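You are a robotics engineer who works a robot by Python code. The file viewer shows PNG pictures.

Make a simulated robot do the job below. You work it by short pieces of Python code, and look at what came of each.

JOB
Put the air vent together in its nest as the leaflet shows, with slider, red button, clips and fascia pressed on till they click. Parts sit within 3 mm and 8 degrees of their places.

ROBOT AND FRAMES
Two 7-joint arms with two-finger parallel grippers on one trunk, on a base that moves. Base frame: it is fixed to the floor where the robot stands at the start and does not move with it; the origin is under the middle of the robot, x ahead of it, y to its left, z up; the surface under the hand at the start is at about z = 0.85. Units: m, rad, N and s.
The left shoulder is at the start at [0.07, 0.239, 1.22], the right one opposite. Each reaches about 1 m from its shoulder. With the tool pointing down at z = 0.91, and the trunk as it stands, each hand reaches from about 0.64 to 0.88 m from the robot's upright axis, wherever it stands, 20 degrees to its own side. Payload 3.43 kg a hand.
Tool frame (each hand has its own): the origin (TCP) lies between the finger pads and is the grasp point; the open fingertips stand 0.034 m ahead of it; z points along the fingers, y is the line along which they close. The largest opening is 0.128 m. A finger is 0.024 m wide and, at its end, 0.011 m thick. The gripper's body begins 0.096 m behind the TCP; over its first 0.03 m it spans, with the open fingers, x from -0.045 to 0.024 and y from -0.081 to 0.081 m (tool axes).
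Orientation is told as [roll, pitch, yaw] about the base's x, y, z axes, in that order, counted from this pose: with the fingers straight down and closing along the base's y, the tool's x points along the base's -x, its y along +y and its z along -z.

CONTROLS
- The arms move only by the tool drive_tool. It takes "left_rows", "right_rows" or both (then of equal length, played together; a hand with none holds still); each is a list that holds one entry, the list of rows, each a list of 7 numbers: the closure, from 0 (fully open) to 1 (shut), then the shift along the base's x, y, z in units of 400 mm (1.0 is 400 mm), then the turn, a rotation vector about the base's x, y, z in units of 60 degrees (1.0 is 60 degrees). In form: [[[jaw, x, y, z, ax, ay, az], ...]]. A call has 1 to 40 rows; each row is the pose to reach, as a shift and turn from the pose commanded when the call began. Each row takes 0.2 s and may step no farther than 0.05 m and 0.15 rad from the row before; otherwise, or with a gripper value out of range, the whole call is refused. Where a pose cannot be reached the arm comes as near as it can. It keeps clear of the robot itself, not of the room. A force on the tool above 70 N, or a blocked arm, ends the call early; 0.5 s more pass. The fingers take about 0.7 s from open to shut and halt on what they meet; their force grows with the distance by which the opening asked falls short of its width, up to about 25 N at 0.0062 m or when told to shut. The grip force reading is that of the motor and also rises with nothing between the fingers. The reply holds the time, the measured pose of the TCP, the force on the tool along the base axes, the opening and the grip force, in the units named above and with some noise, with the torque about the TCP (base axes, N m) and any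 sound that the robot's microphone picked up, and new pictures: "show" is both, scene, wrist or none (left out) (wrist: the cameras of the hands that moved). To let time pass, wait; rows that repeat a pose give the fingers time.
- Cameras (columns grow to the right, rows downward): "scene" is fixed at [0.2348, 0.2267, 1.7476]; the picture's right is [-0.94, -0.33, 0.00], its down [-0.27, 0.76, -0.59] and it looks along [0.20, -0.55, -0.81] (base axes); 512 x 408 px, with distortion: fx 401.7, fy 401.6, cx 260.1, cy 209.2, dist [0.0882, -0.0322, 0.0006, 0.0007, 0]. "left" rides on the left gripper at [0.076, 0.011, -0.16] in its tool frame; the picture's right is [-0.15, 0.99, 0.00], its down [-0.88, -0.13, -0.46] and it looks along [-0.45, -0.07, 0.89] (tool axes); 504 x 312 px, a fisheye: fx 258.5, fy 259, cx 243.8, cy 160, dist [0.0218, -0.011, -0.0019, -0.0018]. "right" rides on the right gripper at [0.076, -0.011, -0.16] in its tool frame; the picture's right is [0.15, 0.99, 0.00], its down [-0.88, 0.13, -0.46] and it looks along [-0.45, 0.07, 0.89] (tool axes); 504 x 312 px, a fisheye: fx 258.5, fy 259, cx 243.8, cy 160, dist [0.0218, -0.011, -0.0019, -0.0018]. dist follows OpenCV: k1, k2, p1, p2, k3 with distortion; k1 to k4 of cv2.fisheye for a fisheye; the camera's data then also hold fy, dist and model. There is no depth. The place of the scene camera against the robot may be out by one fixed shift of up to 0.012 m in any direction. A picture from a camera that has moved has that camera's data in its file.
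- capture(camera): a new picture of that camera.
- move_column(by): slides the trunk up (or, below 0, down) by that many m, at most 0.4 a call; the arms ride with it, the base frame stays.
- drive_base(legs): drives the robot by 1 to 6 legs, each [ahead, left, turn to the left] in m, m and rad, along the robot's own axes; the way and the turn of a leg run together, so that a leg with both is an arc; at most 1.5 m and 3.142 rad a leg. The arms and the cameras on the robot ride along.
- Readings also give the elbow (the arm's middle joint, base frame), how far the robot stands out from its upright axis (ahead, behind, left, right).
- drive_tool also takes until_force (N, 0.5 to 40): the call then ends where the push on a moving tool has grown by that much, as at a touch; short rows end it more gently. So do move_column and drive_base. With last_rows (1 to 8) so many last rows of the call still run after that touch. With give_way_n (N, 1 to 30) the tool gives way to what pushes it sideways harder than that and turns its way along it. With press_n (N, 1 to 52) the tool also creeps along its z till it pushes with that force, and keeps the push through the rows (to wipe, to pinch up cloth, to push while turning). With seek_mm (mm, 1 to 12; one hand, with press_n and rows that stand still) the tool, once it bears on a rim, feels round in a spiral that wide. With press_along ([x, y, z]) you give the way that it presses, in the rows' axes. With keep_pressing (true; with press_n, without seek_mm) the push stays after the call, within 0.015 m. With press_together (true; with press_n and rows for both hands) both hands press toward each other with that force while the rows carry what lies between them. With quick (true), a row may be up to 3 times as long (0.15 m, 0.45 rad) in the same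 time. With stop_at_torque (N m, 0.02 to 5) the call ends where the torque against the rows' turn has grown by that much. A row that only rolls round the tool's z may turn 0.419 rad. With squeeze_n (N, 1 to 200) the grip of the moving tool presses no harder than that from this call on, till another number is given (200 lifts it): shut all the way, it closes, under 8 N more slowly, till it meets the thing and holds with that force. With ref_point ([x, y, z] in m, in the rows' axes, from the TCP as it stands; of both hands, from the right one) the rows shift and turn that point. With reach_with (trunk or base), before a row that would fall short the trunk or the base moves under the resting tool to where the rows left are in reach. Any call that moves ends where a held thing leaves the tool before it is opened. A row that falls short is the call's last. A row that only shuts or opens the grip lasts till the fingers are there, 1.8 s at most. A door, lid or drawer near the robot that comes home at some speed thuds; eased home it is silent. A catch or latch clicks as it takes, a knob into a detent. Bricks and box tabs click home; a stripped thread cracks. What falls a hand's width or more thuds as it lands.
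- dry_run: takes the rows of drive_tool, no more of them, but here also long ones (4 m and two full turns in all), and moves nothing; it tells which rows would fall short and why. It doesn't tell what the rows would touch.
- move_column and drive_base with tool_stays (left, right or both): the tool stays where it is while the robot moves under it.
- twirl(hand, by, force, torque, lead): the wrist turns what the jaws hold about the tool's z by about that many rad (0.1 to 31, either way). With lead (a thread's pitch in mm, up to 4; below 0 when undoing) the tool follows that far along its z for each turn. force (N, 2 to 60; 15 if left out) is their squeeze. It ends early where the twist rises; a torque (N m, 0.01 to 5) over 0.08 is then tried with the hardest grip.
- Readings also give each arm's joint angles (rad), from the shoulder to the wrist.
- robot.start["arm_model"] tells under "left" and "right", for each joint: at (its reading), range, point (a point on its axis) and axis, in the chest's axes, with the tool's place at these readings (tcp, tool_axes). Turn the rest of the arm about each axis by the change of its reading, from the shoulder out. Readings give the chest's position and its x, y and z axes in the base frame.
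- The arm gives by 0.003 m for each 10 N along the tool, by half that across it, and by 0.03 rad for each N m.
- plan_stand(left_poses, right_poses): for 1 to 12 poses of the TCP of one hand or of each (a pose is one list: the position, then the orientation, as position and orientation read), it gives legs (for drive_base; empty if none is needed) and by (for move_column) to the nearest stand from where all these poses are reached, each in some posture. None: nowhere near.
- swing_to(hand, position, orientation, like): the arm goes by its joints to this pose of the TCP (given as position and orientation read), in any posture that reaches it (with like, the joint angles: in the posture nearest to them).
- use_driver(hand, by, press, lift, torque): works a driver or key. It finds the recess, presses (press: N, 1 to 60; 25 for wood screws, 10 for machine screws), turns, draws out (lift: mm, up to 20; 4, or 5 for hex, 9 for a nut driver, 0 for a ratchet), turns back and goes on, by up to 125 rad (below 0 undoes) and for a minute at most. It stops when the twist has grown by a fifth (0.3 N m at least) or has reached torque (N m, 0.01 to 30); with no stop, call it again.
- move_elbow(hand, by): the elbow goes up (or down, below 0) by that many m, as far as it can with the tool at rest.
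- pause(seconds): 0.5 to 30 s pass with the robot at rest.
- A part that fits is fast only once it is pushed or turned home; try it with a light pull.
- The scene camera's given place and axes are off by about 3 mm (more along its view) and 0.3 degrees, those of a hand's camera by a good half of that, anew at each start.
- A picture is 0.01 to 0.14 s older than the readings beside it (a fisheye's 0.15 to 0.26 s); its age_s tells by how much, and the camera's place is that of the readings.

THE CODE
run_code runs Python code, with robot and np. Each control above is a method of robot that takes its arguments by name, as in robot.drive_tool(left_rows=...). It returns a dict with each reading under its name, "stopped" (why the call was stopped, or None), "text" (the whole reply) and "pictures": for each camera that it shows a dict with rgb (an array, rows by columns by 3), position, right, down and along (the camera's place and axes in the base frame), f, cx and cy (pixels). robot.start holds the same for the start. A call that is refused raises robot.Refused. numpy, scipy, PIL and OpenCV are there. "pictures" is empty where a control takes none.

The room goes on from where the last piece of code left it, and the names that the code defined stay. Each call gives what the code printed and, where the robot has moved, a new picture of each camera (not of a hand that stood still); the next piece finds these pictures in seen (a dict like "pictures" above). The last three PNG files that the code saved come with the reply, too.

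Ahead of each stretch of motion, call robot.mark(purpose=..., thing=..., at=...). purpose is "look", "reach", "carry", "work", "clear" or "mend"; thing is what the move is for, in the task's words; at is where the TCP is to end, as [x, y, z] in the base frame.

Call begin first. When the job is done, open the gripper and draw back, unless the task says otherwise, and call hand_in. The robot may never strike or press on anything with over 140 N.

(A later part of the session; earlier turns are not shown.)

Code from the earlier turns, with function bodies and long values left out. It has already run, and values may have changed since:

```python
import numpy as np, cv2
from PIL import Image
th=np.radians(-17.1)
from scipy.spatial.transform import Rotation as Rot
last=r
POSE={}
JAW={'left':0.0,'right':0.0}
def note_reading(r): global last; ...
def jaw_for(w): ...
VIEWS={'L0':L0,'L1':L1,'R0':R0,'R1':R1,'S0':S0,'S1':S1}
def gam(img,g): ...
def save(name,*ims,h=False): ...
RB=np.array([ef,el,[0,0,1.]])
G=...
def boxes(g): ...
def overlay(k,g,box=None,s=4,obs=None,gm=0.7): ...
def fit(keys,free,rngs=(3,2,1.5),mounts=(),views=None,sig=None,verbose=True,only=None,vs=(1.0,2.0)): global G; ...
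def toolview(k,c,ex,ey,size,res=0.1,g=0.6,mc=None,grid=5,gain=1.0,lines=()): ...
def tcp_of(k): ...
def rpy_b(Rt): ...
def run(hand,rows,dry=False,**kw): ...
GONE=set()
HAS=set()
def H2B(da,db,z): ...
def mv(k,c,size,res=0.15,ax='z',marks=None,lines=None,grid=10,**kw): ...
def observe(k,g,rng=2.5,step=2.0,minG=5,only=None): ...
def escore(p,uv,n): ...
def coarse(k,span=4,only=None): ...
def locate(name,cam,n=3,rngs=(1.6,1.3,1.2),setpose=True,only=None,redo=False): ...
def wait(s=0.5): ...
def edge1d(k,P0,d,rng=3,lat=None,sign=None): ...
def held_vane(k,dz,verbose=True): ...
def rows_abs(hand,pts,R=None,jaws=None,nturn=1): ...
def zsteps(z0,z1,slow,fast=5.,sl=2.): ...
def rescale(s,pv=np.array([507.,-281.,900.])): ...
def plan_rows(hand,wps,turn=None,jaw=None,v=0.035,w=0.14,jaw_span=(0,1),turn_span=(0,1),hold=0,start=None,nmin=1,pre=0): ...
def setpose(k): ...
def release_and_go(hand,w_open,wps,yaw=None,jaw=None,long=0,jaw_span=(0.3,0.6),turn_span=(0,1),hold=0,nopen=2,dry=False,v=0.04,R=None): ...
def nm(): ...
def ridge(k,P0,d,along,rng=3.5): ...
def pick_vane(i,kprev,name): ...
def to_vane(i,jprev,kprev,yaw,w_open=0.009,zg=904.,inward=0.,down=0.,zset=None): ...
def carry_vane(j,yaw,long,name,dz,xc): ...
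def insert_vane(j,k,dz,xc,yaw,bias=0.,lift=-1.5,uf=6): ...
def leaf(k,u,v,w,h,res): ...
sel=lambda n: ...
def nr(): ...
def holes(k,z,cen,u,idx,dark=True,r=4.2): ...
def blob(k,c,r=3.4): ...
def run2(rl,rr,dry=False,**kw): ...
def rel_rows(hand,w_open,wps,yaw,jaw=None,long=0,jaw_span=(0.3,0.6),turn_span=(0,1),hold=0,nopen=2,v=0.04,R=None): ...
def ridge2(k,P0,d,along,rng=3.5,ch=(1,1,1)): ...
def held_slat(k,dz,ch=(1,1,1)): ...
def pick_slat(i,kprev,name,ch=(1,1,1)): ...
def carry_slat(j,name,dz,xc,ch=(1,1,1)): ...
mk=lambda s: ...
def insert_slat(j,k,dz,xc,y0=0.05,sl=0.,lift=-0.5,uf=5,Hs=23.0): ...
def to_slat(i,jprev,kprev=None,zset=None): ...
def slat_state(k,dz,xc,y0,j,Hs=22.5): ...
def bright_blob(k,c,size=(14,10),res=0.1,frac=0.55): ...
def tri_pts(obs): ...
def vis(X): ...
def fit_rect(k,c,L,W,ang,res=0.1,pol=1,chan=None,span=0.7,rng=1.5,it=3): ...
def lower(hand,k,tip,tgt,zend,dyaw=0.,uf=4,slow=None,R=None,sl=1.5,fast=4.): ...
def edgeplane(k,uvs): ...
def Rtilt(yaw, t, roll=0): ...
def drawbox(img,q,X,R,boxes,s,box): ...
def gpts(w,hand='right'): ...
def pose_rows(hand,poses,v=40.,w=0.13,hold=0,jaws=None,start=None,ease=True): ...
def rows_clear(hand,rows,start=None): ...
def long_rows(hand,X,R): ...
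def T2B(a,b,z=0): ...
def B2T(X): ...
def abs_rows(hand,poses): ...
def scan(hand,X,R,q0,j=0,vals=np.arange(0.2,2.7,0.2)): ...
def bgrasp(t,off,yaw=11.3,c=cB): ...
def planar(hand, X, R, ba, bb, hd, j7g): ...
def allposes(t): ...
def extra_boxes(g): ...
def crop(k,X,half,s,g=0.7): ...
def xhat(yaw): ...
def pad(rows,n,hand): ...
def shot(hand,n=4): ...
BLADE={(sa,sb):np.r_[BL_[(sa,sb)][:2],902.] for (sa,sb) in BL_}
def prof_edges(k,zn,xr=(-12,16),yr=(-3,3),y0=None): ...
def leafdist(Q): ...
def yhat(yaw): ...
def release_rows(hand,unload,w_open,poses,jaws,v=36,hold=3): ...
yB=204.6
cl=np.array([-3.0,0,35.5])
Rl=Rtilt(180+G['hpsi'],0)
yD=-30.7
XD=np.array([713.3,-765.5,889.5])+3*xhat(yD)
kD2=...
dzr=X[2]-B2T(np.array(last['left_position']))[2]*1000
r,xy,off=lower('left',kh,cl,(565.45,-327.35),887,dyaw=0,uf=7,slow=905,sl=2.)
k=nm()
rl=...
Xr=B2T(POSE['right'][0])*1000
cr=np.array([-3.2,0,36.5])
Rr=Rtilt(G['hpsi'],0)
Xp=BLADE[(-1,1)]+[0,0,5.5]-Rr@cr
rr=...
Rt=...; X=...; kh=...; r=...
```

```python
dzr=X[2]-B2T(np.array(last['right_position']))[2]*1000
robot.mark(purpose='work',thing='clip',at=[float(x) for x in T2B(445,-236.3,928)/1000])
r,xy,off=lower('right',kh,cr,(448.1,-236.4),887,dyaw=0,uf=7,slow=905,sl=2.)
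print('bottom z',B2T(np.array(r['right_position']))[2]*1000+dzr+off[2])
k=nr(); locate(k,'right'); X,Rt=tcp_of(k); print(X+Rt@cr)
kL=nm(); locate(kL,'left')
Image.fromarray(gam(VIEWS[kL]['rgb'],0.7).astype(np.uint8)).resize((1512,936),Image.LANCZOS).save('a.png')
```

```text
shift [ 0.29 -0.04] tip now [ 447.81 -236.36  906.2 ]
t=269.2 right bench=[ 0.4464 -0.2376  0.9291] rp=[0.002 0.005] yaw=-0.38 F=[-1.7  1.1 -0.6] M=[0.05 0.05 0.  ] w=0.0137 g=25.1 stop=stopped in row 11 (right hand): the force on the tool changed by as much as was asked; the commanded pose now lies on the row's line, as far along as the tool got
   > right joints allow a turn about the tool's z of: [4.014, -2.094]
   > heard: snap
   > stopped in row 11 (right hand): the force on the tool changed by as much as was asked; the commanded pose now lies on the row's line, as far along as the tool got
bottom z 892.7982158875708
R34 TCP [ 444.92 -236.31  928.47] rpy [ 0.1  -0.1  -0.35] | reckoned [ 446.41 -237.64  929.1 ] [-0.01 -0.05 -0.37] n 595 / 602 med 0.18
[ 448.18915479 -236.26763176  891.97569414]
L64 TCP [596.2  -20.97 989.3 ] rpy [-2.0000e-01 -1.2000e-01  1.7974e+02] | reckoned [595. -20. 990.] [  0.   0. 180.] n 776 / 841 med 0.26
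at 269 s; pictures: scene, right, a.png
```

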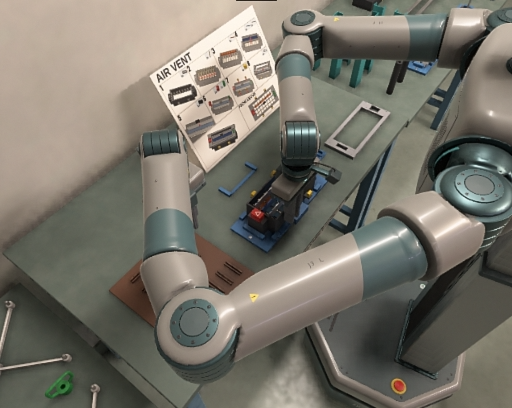

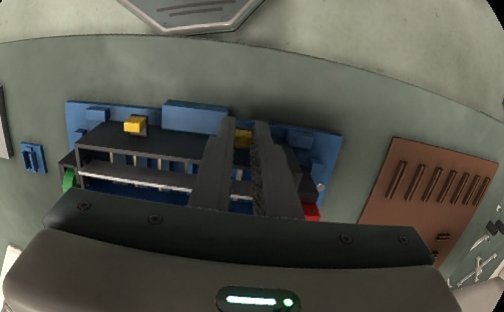

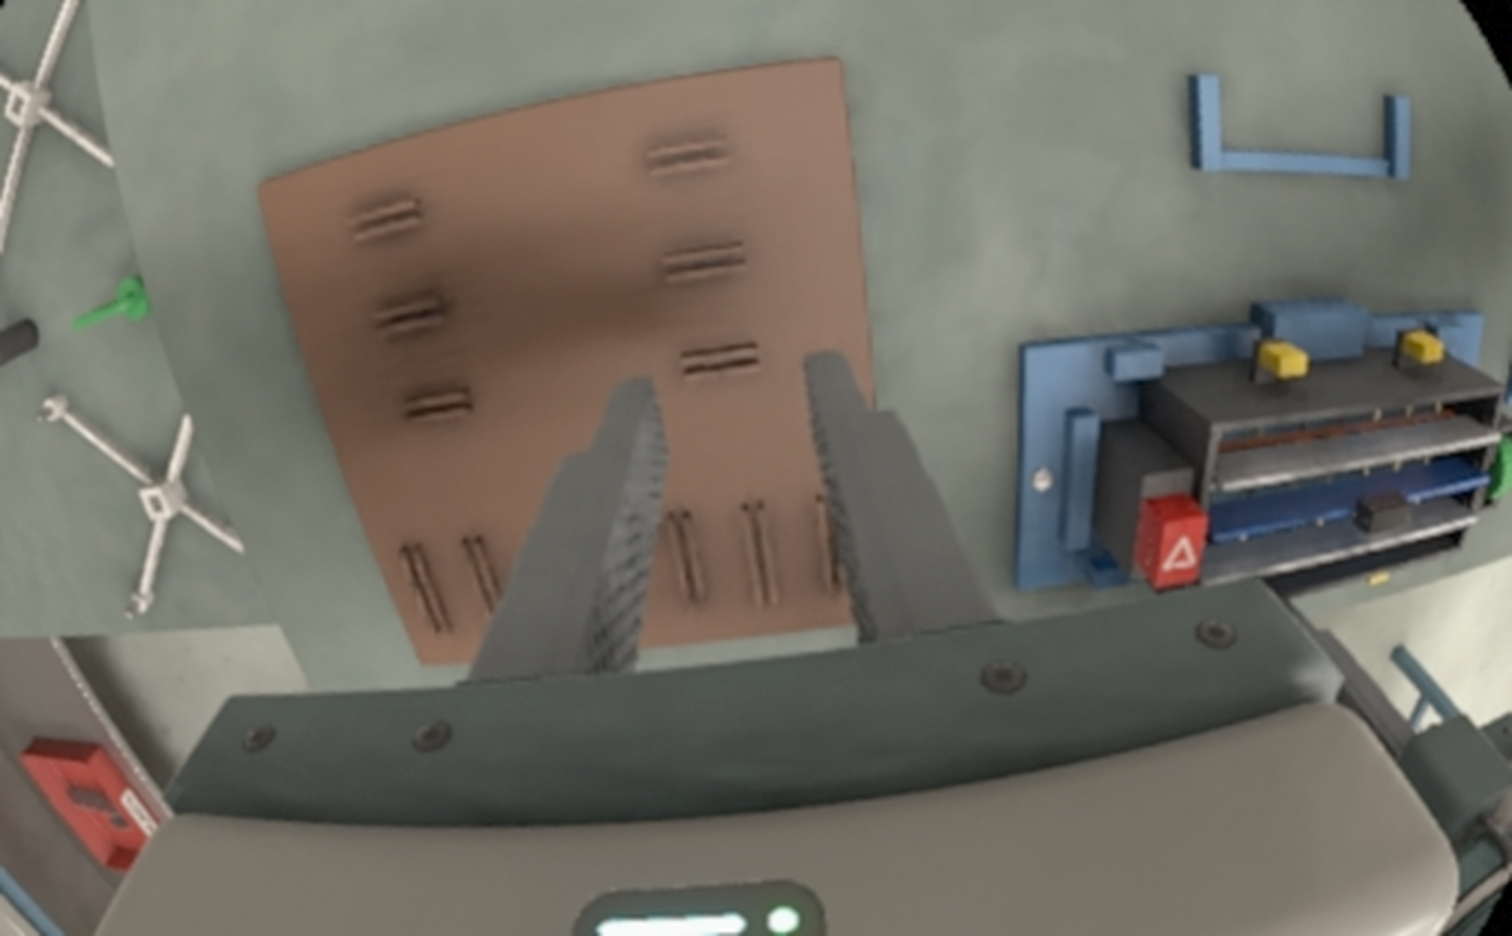

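```python
def circ(c,r,n=24): return [np.array(c)+r*np.array([np.cos(u),0,np.sin(u)]) for u in np.linspace(0,np.pi,n//2+1)]
ims=[mv(k,(506.3,-380.1,920),(50,36),0.12,'b',g=0.7,grid=5,marks=circ((506.3,-380.1,912.5),17.25)) for k in ['L57','L58','L62','R33','R34','R29']]
save('a.png',np.hstack(ims[:3]),np.hstack(ims[3:]))
for k in ['R26','L62','L57','R33','R14','L64']:
    ob=observe(k,G,1.5); Bs=boxes(G); names=[Bs[i]['name'] for i in ob['I']]
    d={}
    for n_,o in zip(names,ob['off']): d.setdefault(n_,[]).append(o)
    print(k,{n_:(len(v),round(float(np.median(np.abs(v))),2)) for n_,v in d.items() if n_[0] in 'pq' or n_=='slider'})
```

```text
R26 {'p-3': (30, 0.31), 'p-2': (29, 0.25), 'p-1': (30, 0.24), 'p0': (30, 0.26), 'p1': (30, 0.26), 'p2': (27, 0.25), 'p3': (25, 0.07), 'q-1': (197, 0.43), 'q0': (121, 0.41), 'q1': (134, 0.49), 'slider': (30, 0.66)}
L62 {'p2': (6, 0.27), 'p3': (7, 0.56), 'plink': (12, 0.52), 'q1': (70, 0.26)}
L57 {'p-3': (10, 0.12), 'p-2': (8, 0.41), 'p-1': (10, 0.33), 'p2': (5, 0.36), 'plink': (15, 0.87), 'q1': (100, 0.18)}
R33 {'p-3': (14, 0.2), 'p-2': (15, 0.24), 'p-1': (16, 0.06), 'p2': (6, 0.17), 'q-1': (103, 0.47)}
R14 {'p-3': (48, 0.18), 'p-2': (48, 0.29), 'p-1': (46, 0.21), 'p0': (20, 0.25), 'plink': (83, 0.3), 'q-1': (78, 0.39), 'q0': (80, 0.74), 'q1': (101, 0.53), 'slider': (11, 0.16)}
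L64 {'p-3': (6, 0.57), 'p-2': (4, 0.48), 'p-1': (4, 0.23), 'p0': (4, 0.75), 'p1': (6, 0.8), 'p2': (5, 0.67), 'p3': (5, 0.12), 'plink': (30, 1.16), 'q0': (2, 0.1), 'q1': (125, 0.11)}
at 269 s; pictures: a.png
```

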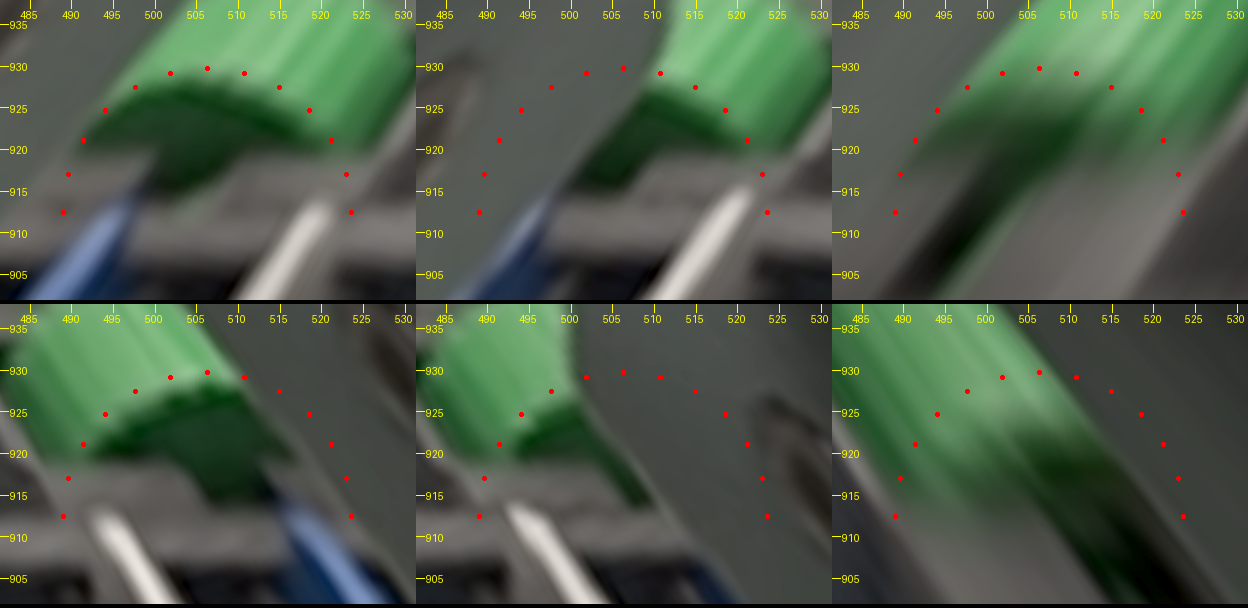

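```python
setpose(k if False else 'R34'); X=B2T(POSE['right'][0])*1000
ch=np.array(last['chest position']); qR=np.array(last['right_joint angles'])
for (ba,bb) in ((33,-416),(25,-420)):
    for nme,X_,R_,g7 in (('fp',np.array([480,-666,889.]),Rtilt(-90,0),0),('fh',np.array([480,-666,990.]),Rtilt(-90,0),0),('fm',np.array([495,-500,1000.]),Rtilt(0,0),-1.5),('fl',H2B(0,0,952),Rtilt(90,0),-2.6)):
        q,e=planar('right',X_,R_,ba,bb,0.2,g7); print(ba,bb,nme,round(e,3),q.round(2))
robot.mark(purpose='clear',thing='clip',at=[float(x) for x in T2B(475,-290,990)/1000])
rr=release_rows('right',0,0.021,[(X+[-2,0,26],Rtilt(0,0)),((448,-248,980),Rtilt(-3,0)),((475,-290,992),Rtilt(-15,0))],[jaw_for(0.021),jaw_for(0.03),jaw_for(0.05)],v=36,hold=0)[1:]
r=run('right',rr)
Xf=np.array([G['fa'],G['fb'],892.])
robot.mark(purpose='reach',thing='fascia',at=[float(x) for x in T2B(*Xf)/1000])
r=robot.drive_base(legs=[[-0.062,0.04,0.0]]); note_reading(r); print(r['stopped'])
bx_,by_,hd_=last['robot x, y, heading']; print(B2T(np.array([bx_,by_,0]))*1000,hd_-th)
for h in POSE: print(h,B2T(POSE[h][0])*1000,rpy_b(RB@POSE[h][1]))
kf0=nr(); locate(kf0,'right')
Image.fromarray(gam(VIEWS[kf0]['rgb'],0.7).astype(np.uint8)).resize((1512,936),Image.LANCZOS).save('a.png')
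```

```text
33 -416 fp 0.0 [ 1.22  1.25 -1.57  2.39 -1.88  1.43 -0.21]
33 -416 fh 0.0 [ 1.53  1.28 -1.57  2.44 -1.61  1.55 -0.21]
33 -416 fm 0.0 [ 1.56  0.79 -1.57  2.34 -1.58  1.57 -1.39]
33 -416 fl 0.0 [ 1.45  0.24 -1.57  1.91 -1.69  1.58 -2.84]
25 -420 fp 0.0 [ 1.23  1.23 -1.57  2.37 -1.88  1.43 -0.22]
25 -420 fh 0.0 [ 1.53  1.26 -1.57  2.42 -1.6   1.55 -0.21]
25 -420 fm 0.0 [ 1.56  0.78 -1.57  2.31 -1.58  1.57 -1.41]
25 -420 fl 0.0 [ 1.45  0.24 -1.57  1.88 -1.69  1.58 -2.87]
t=271.5 right bench=[ 0.4767 -0.292   0.9914] rp=[ 0.    -0.001] yaw=-14.81 F=[-0.3 -0.1 -0.3] M=[0.03 0.02 0.  ] w=0.0503 g=0.0 stop=None
   > right joints allow a turn about the tool's z of: [3.665, -2.269]
None
[  37.02022385 -417.57426049    0.        ] 0.19945130209103037
left [529.07555406   8.5474029  987.1       ] [ 0.00000000e+00  1.14591559e-01 -1.79778916e+02]
right [ 409.34018828 -264.7408738   992.4       ] [ -0.05729578   0.05729578 -14.81374919]
R35 TCP [ 406.46 -262.4   991.51] rpy [-1.000e-02 -3.600e-01 -1.471e+01] | reckoned [ 409.34 -264.74  992.4 ] [ -0.06   0.06 -14.81] n 478 / 485 med 0.17
at 273 s; pictures: scene, right, left, a.png
```

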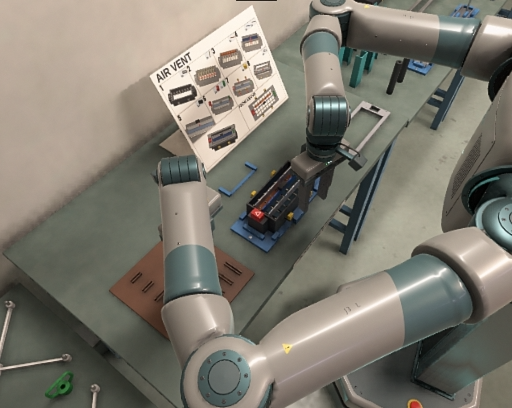

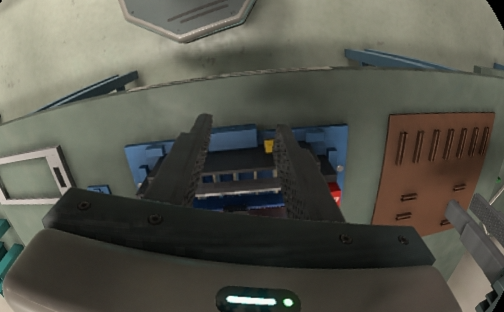

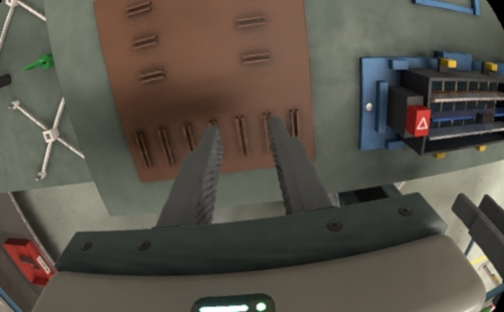

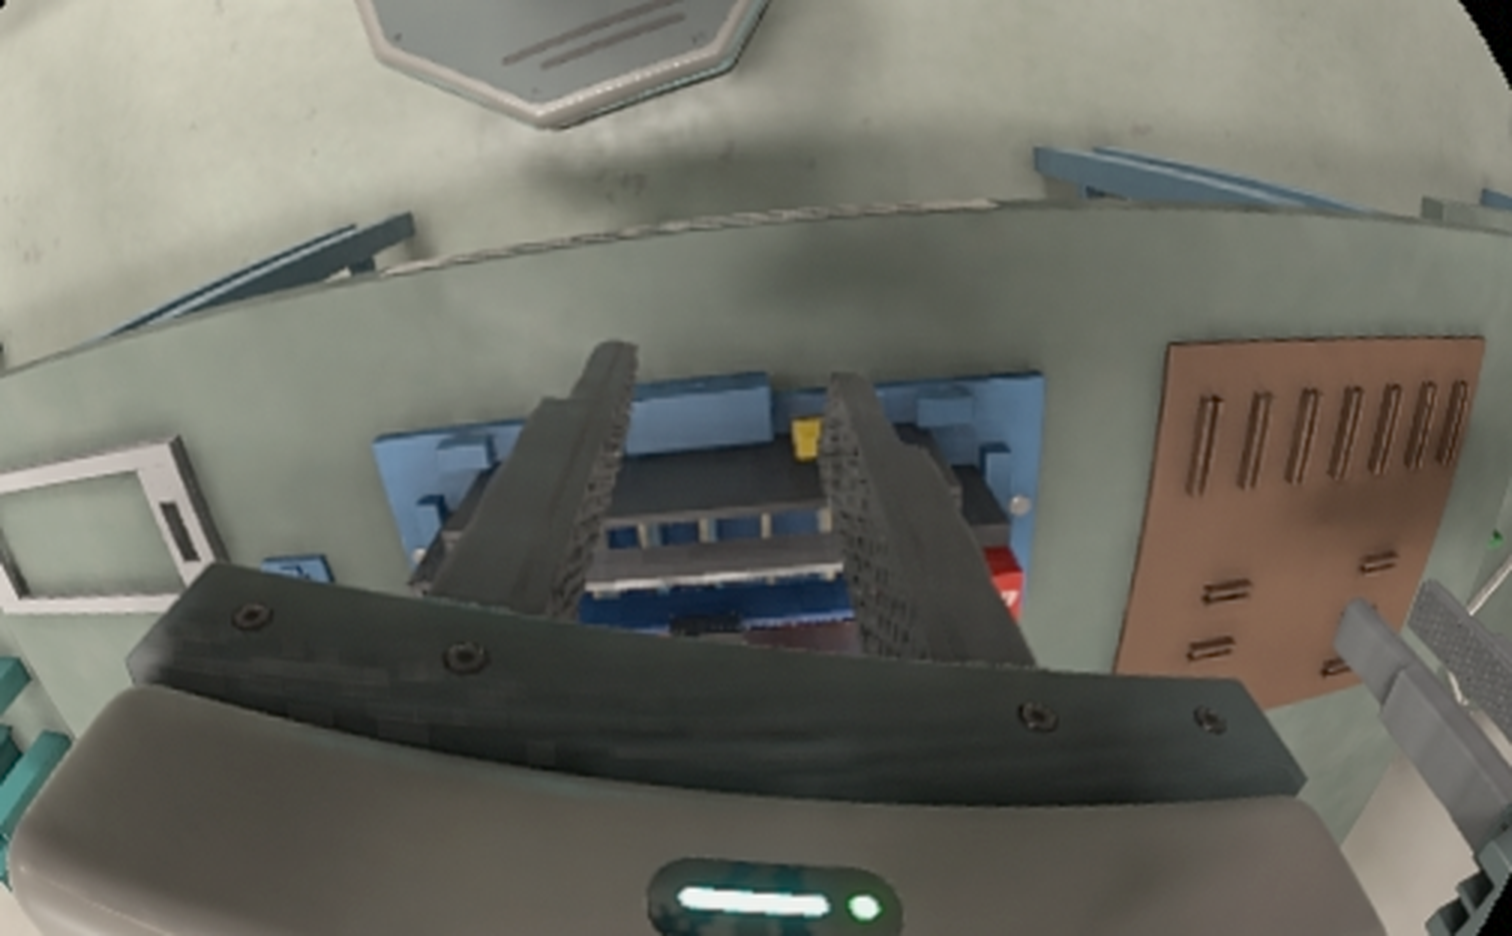

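```python
yF=-90+G['fpsi']; Xf=np.array([G['fa'],G['fb'],891.5])
poses=[((468,-470,985),Rtilt(-52,0)),((480,-650,935),Rtilt(-87,0)),(Xf,Rtilt(yF,0))]
rr=pose_rows('right',poses,v=36,jaws=[jaw_for(0.09),jaw_for(0.118),jaw_for(0.118)],hold=3)
chk=poses+[((485,-655,960),Rtilt(-85,0)),((500,-560,1000),Rtilt(-30,0)),((505,-420,1000),Rtilt(35,0)),(H2B(0,0,985),Rtilt(89.7,0)),(H2B(0,0,945),Rtilt(89.7,0))]
print(robot.dry_run(right_rows=[abs_rows('right',chk)])['text'])
r=run('right',rr,dry=True)
if 'short' not in r['text']:
    r=run('right',rr)
    kf1=nr(); locate(kf1,'right')
    save('a.png',overlay(kf1,G,s=3))
```

```text
every row is in reach
18 rows; every row is in reach
t=277.7 right bench=[ 0.4815 -0.668   0.8926] rp=[-0.004  0.003] yaw=-90.04 F=[-0.2  0.3 -0.3] M=[-0.01 -0.02 -0.03] w=0.1173 g=0.1 stop=None
   > left_mean force: [0.19, -0.12, 0.05]
   > right_mean force: [-0.01, -0.01, 0.08]
   > right joints allow a turn about the tool's z of: [3.142, -2.793]
R36 TCP [ 481.14 -665.94  893.98] rpy [ -0.13   0.11 -90.05] | reckoned [ 479.87 -666.    891.5 ] [  0.     0.   -90.08] n 470 / 471 med 0.21
at 278 s; pictures: scene, right, a.png
```

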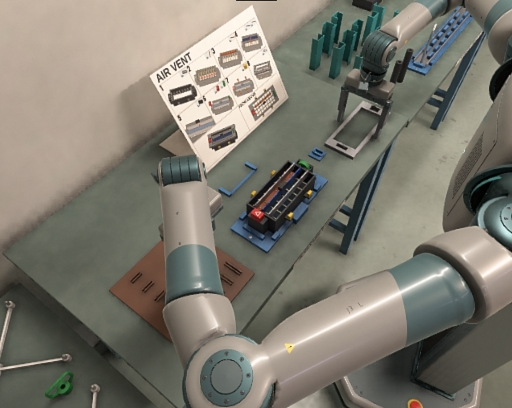

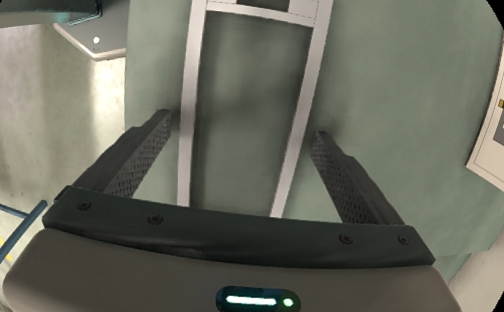

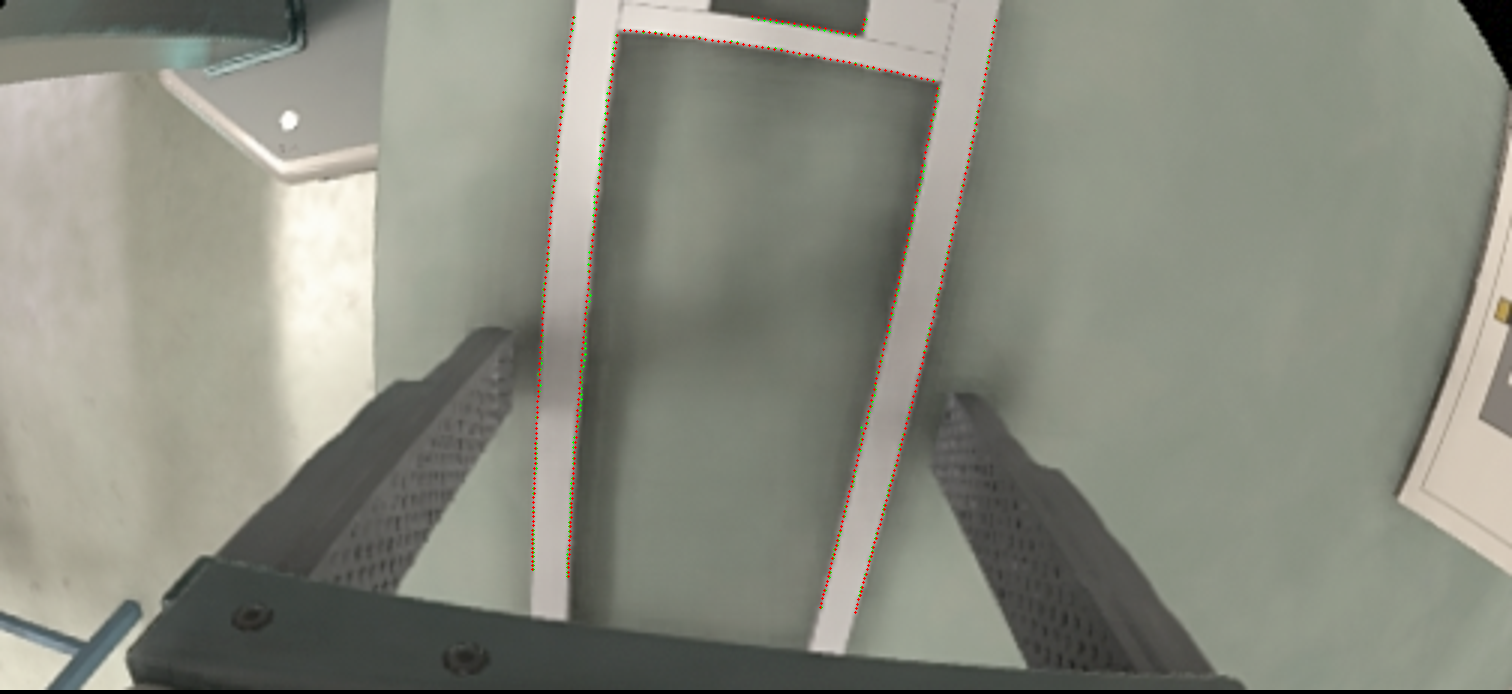

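```python
d=T2B(-1.2,0,-5.8)/400
r=run('right',[[jaw_for(0.114),*map(float,d*0.6),0,0,0],[jaw_for(0.108),*map(float,d),0,0,0],[jaw_for(0.101),*map(float,d),0,0,0]]+[[1,*map(float,d),0,0,0]]*3)
kf2=nr(); locate(kf2,'right'); X,Rt=tcp_of(kf2)
Rf=Rot.from_rotvec([0,0,np.radians(G['fpsi'])]).as_matrix()
fc=Rt.T@(np.array([G['fa'],G['fb'],G['fz']])-X); fR=Rt.T@Rf; print('fascia top centre in tool',fc,Rot.from_matrix(fR).as_euler('xyz',degrees=True))
save('a.png',overlay(kf2,G,s=3))
print([ (b['name'],b['c'].round(1),b['h'].round(1),b['edges']) for b in boxes(G) if b['name'].startswith('f')])
```

```text
t=279.5 right bench=[ 0.4811 -0.6671  0.8865] rp=[0.001 0.007] yaw=-90.10 F=[-0.  -0.2  0.8] M=[ 0.14  0.04 -0.05] w=0.0997 g=25.2 stop=None
   > left_mean force: [0.2, 0.14, 0.41]
   > right_mean force: [0.02, 0.05, 0.94]
   > right joints allow a turn about the tool's z of: [3.142, -2.793]
R37 TCP [ 479.8  -664.78  887.49] rpy [  0.15   0.36 -90.06] | reckoned [ 479.94 -665.94  888.18] [-6.000e-02  5.000e-02 -9.006e+01] n 425 / 428 med 0.22
fascia top centre in tool [-1.37344843e+00  5.15918084e-03  2.48953092e+01] [ 1.79644880e+02 -1.49843564e-01  9.00219969e+01]
[('fascia', array([ 435.6, -665.9,  856.3]), array([  5.6, 121. ,   6.3]), 'longb'), ('fascia', array([ 479.7, -771.5,  856.3]), array([49.9, 15.5,  6.3]), 'longa'), ('fascia', array([ 524.2, -666.1,  856.3]), array([  5.6, 121. ,   6.3]), 'longb'), ('fascia', array([ 480. , -560.5,  856.3]), array([49.9, 15.5,  6.3]), 'longa'), ('fascia', array([ 479.9, -666. ,  862.6]), array([38.7, 90. ,  0. ]), 'top'), ('fascia', array([ 480. , -562.5,  862.6]), array([18.1,  6.4,  0. ]), 'top'), ('fascia', array([ 479.7, -772.3,  862.6]), array([15.2, 10.4,  0. ]), 'top')]
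at 280 s; pictures: scene, right, a.png
```

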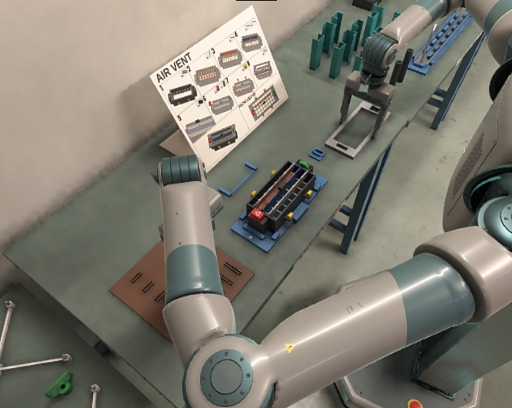

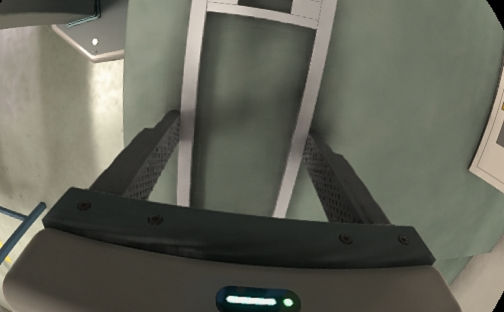

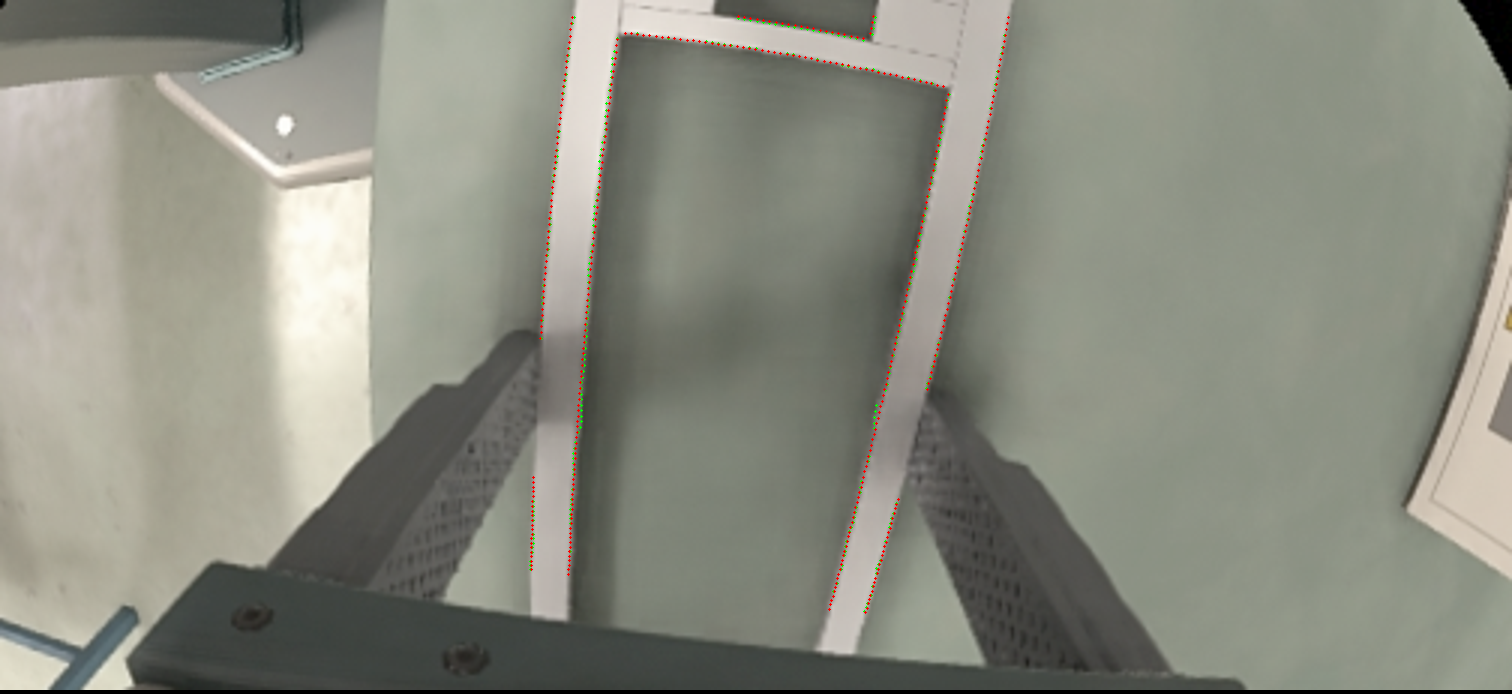

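```python
Rp=Rtilt(90+G['hpsi'],0); Xp=np.array([G['ha'],-281.3,945.])-Rp@fc; print(Xp)
poses=[(X+[1,4,45],Rtilt(-90,0)),((490,-625,985),Rtilt(-68,0)),((500,-520,1000),Rtilt(-10,0)),((505,-390,1002),Rtilt(50,0)),(Xp+[0,-6,22],Rtilt(87,0)),(Xp,Rp)]
rr=pose_rows('right',poses,v=32,w=0.135,hold=3); print(len(rr))
r=run('right',rr,dry=True)
if 'short' not in r['text']:
    robot.mark(purpose='carry',thing='fascia',at=[float(x) for x in T2B(Xp[0],Xp[1],950)/1000])
    r=run('right',rr); GONE.add('fascia')
    kh=shot('right',5); print(kh)
    Image.fromarray(gam(VIEWS[kh]['rgb'],0.7).astype(np.uint8)).resize((1512,936),Image.LANCZOS).save('a.png')
    kL=shot('left',5)
    Image.fromarray(gam(VIEWS[kL]['rgb'],0.7).astype(np.uint8)).resize((1512,936),Image.LANCZOS).save('b.png')
```

```text
[ 506.82211432 -282.67345738  969.89530923]
30
30 rows; every row is in reach
t=285.8 right bench=[ 0.5066 -0.2833  0.9681] rp=[-0.002 -0.005] yaw=89.35 F=[-0.4  0.8 -0.7] M=[-0.04  0.01  0.02] w=0.0997 g=25.3 stop=None
   > left_mean force: [0.04, -0.15, -0.11]
   > right_mean force: [0.66, -0.09, -0.84]
   > right joints allow a turn about the tool's z of: [5.934, -0.175]
R38
at 286 s; pictures: scene, right, a.png, b.png
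```

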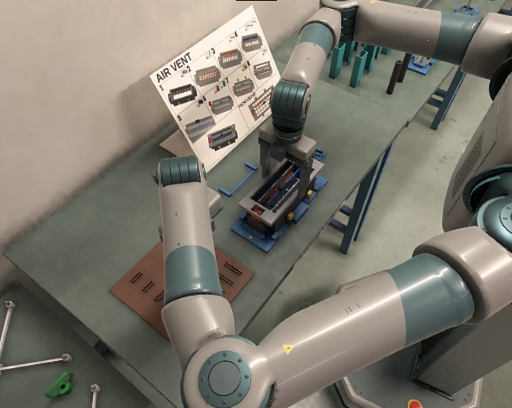

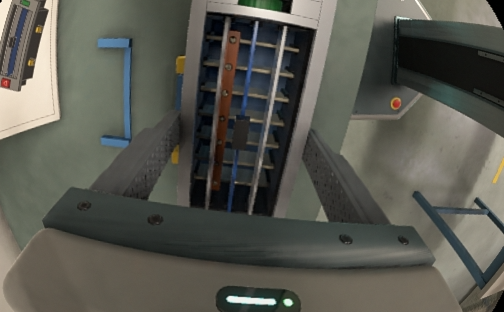

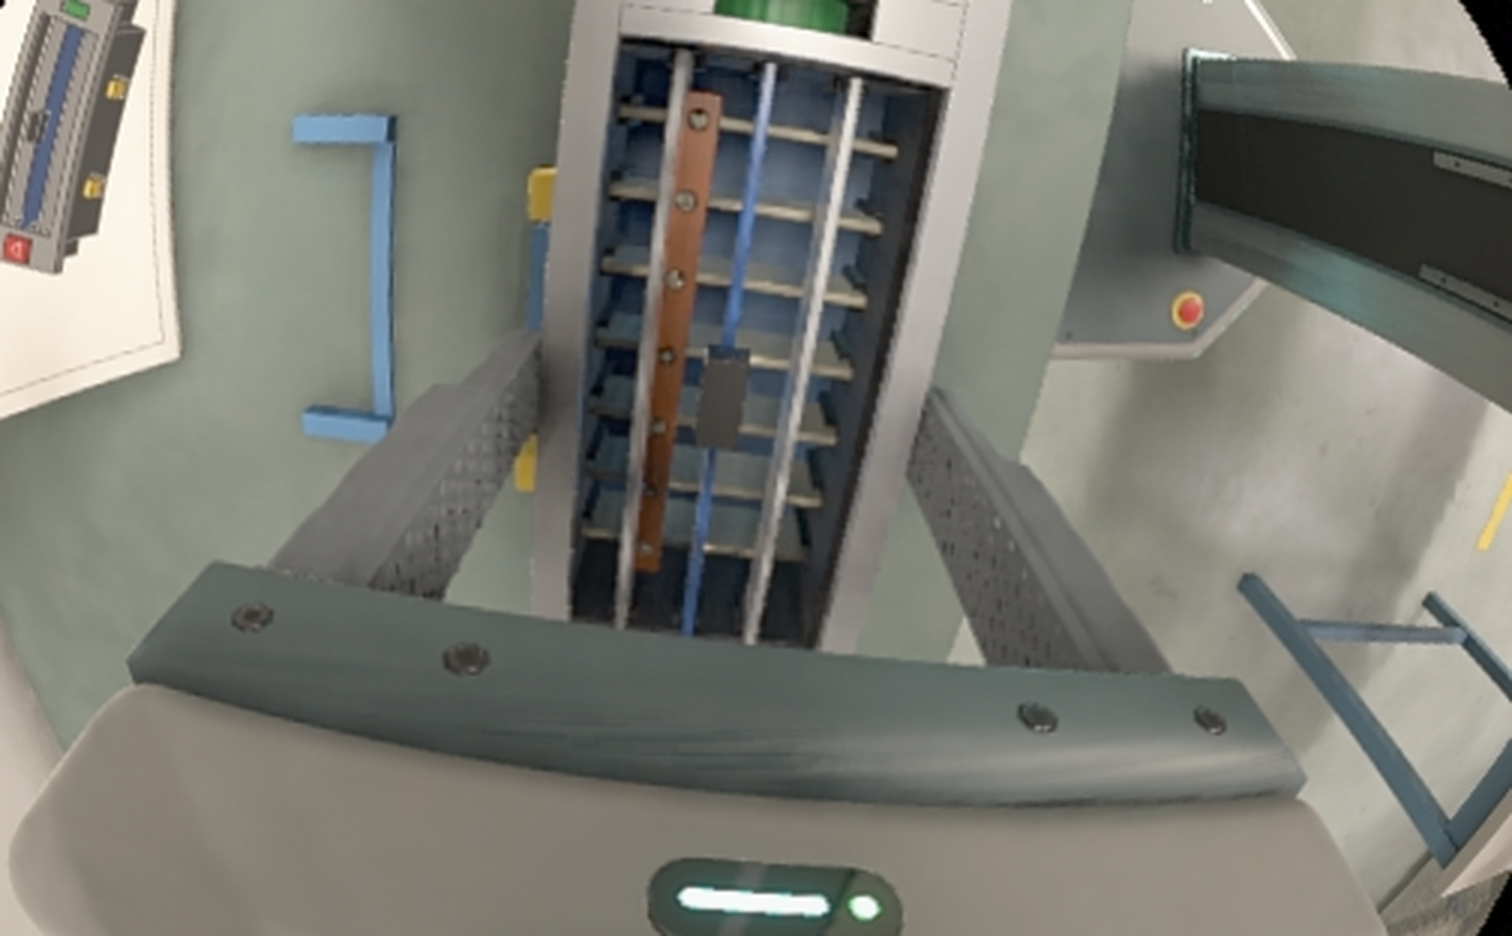

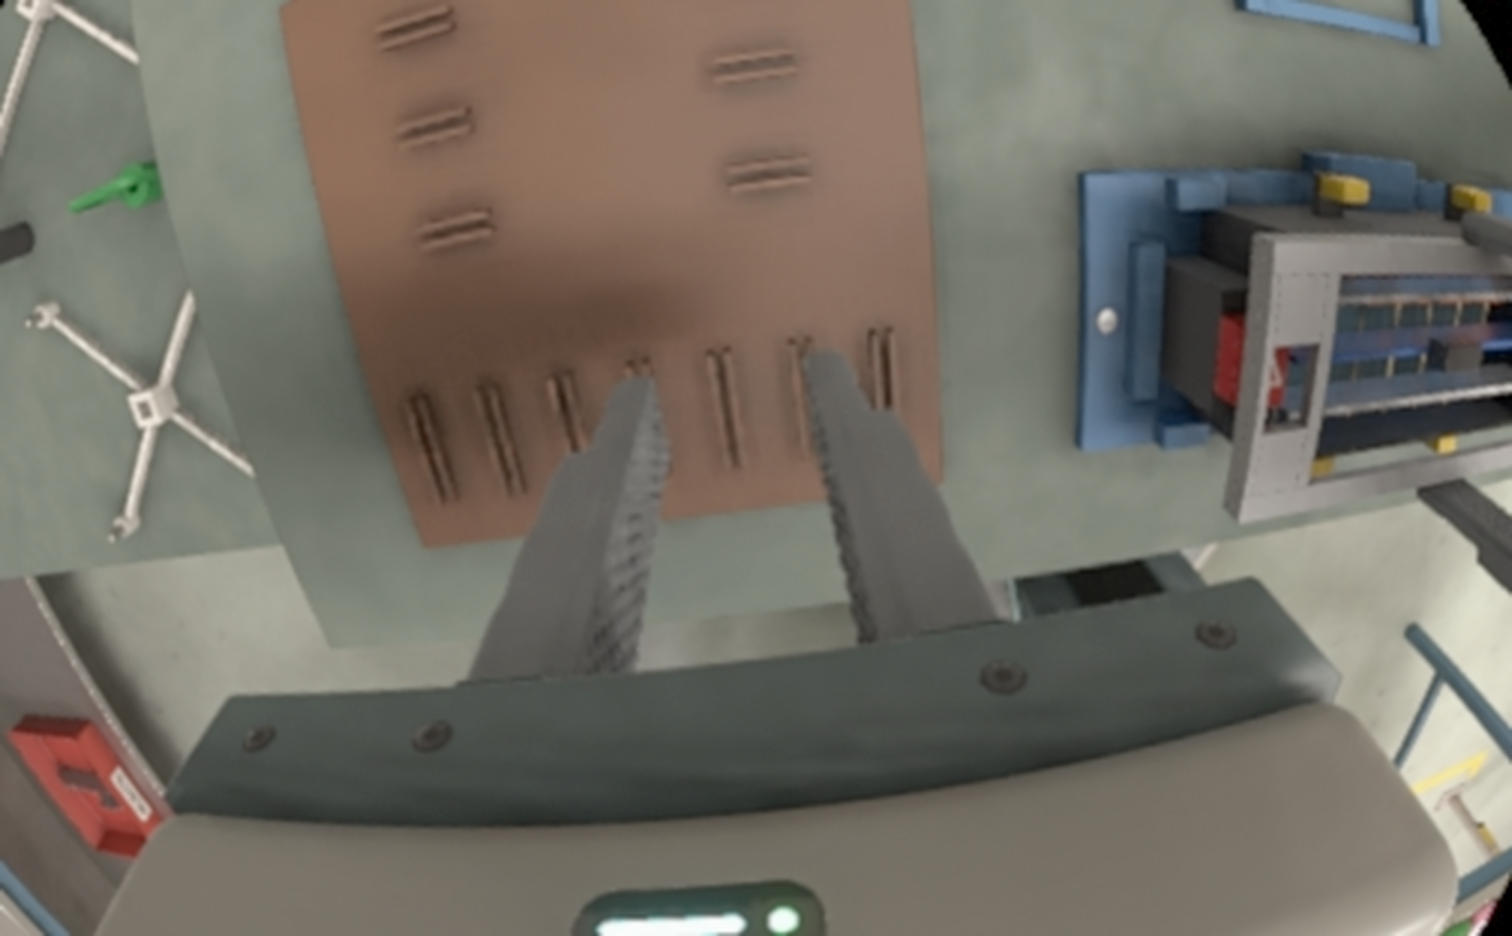

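```python
_eb5=extra_boxes
G.update(Fa=G['ha'],Fb=-281.3,Fz=945.,Fpsi=G['hpsi'],Fp=0.,Fr=0.)
def Fboxes(g):
    Rm=Rot.from_euler('xyz',[g['Fp'],g['Fr'],g['Fpsi']],degrees=True).as_matrix(); c0=np.array([g['Fa'],g['Fb'],g['Fz']]); B=[]
    A,Bb,ai,bi=g['fA']/2,g['fB']/2,g['fa_in']/2,g['fb_in']/2
    def add(c,h,ed): B.append(dict(name='F2',c=c0+Rm@np.array(c,float),h=np.array(h,float),R=Rm,edges=ed,skip=(),need=True))
    for s in(1,-1):
        add((s*(A+ai)/2,0,-2),((A-ai)/2,Bb,2),'longb'); add((0,s*(Bb+bi)/2,-2),(A,(Bb-bi)/2,2),'longa')
        add((s*(A-1.5),0,-5.5),(1.4,Bb-0.1,5.1),None); add((0,s*(Bb-1.5),-5.5),(A-0.1,1.4,5.1),None)
    add((0,0,0),(ai,bi,0),'top'); add((0,-g['fwb'],0),(g['fwA']/2,g['fwB']/2,0),'top'); add((0,-g['frb'],0),(g['frA']/2,g['frB']/2,0),'top')
    return B
def extra_boxes(g): return _eb5(g)+Fboxes(g)
HAS.add('F2')
for k in (kh,kL): VIEWS[k]['has']=tuple(HAS); VIEWS[k]['gone']=tuple(GONE)
notF=lambda n:n!='F2'; isF=lambda n:n=='F2'
locate(kh,'right',only=notF,redo=True); locate(kL,'left',only=notF,redo=True)
X,Rt=tcp_of(kh); c=X+Rt@fc; print('by grip',c,Rot.from_matrix(Rt@fR).as_euler('xyz',degrees=True))
G.update(Fa=c[0],Fb=c[1],Fz=c[2],Fpsi=rpy_b(Rt)[2]-90)
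fit([kh,kL],['Fa','Fb','Fz','Fpsi','Fp'],rngs=(3,2,1.3),views=[],only=isF,sig={'Fp':0.5})
save('a.png',overlay(kh,G,box=(80,0,340,220),s=5)); save('b.png',overlay(kL,G,box=(340,0,504,190),s=6))
```

```text
R38 TCP [ 506.22 -284.38  967.26] rpy [-8.000e-02 -2.800e-01  8.939e+01] | reckoned [ 506.82 -282.67  969.9 ] [ 0.    0.   89.73] n 119 / 121 med 0.13
L65 TCP [526.72   7.47 991.07] rpy [-1.1000e-01  1.1000e-01  1.7999e+02] | reckoned [529.08   8.55 987.1 ] [ 0.0000e+00  1.1000e-01 -1.7978e+02] n 292 / 306 med 0.2
by grip [ 506.26498028 -282.88485674  942.36848427] [ -0.63665964   0.2288255  179.36755285]
Fa=505.81(0.04) Fb=-282.74(0.05) Fz=941.69(0.12) Fpsi=-0.32(0.04) Fp=-0.78(0.12)
R38 467 med|e| 0.18 [ 0.95  1.95  0.3  -0.98  1.49 -1.81]
L65 175 med|e| 0.38 [ 2.66  2.72 -0.03 -0.32 -0.63  1.98]
at 286 s; pictures: a.png, b.png
```

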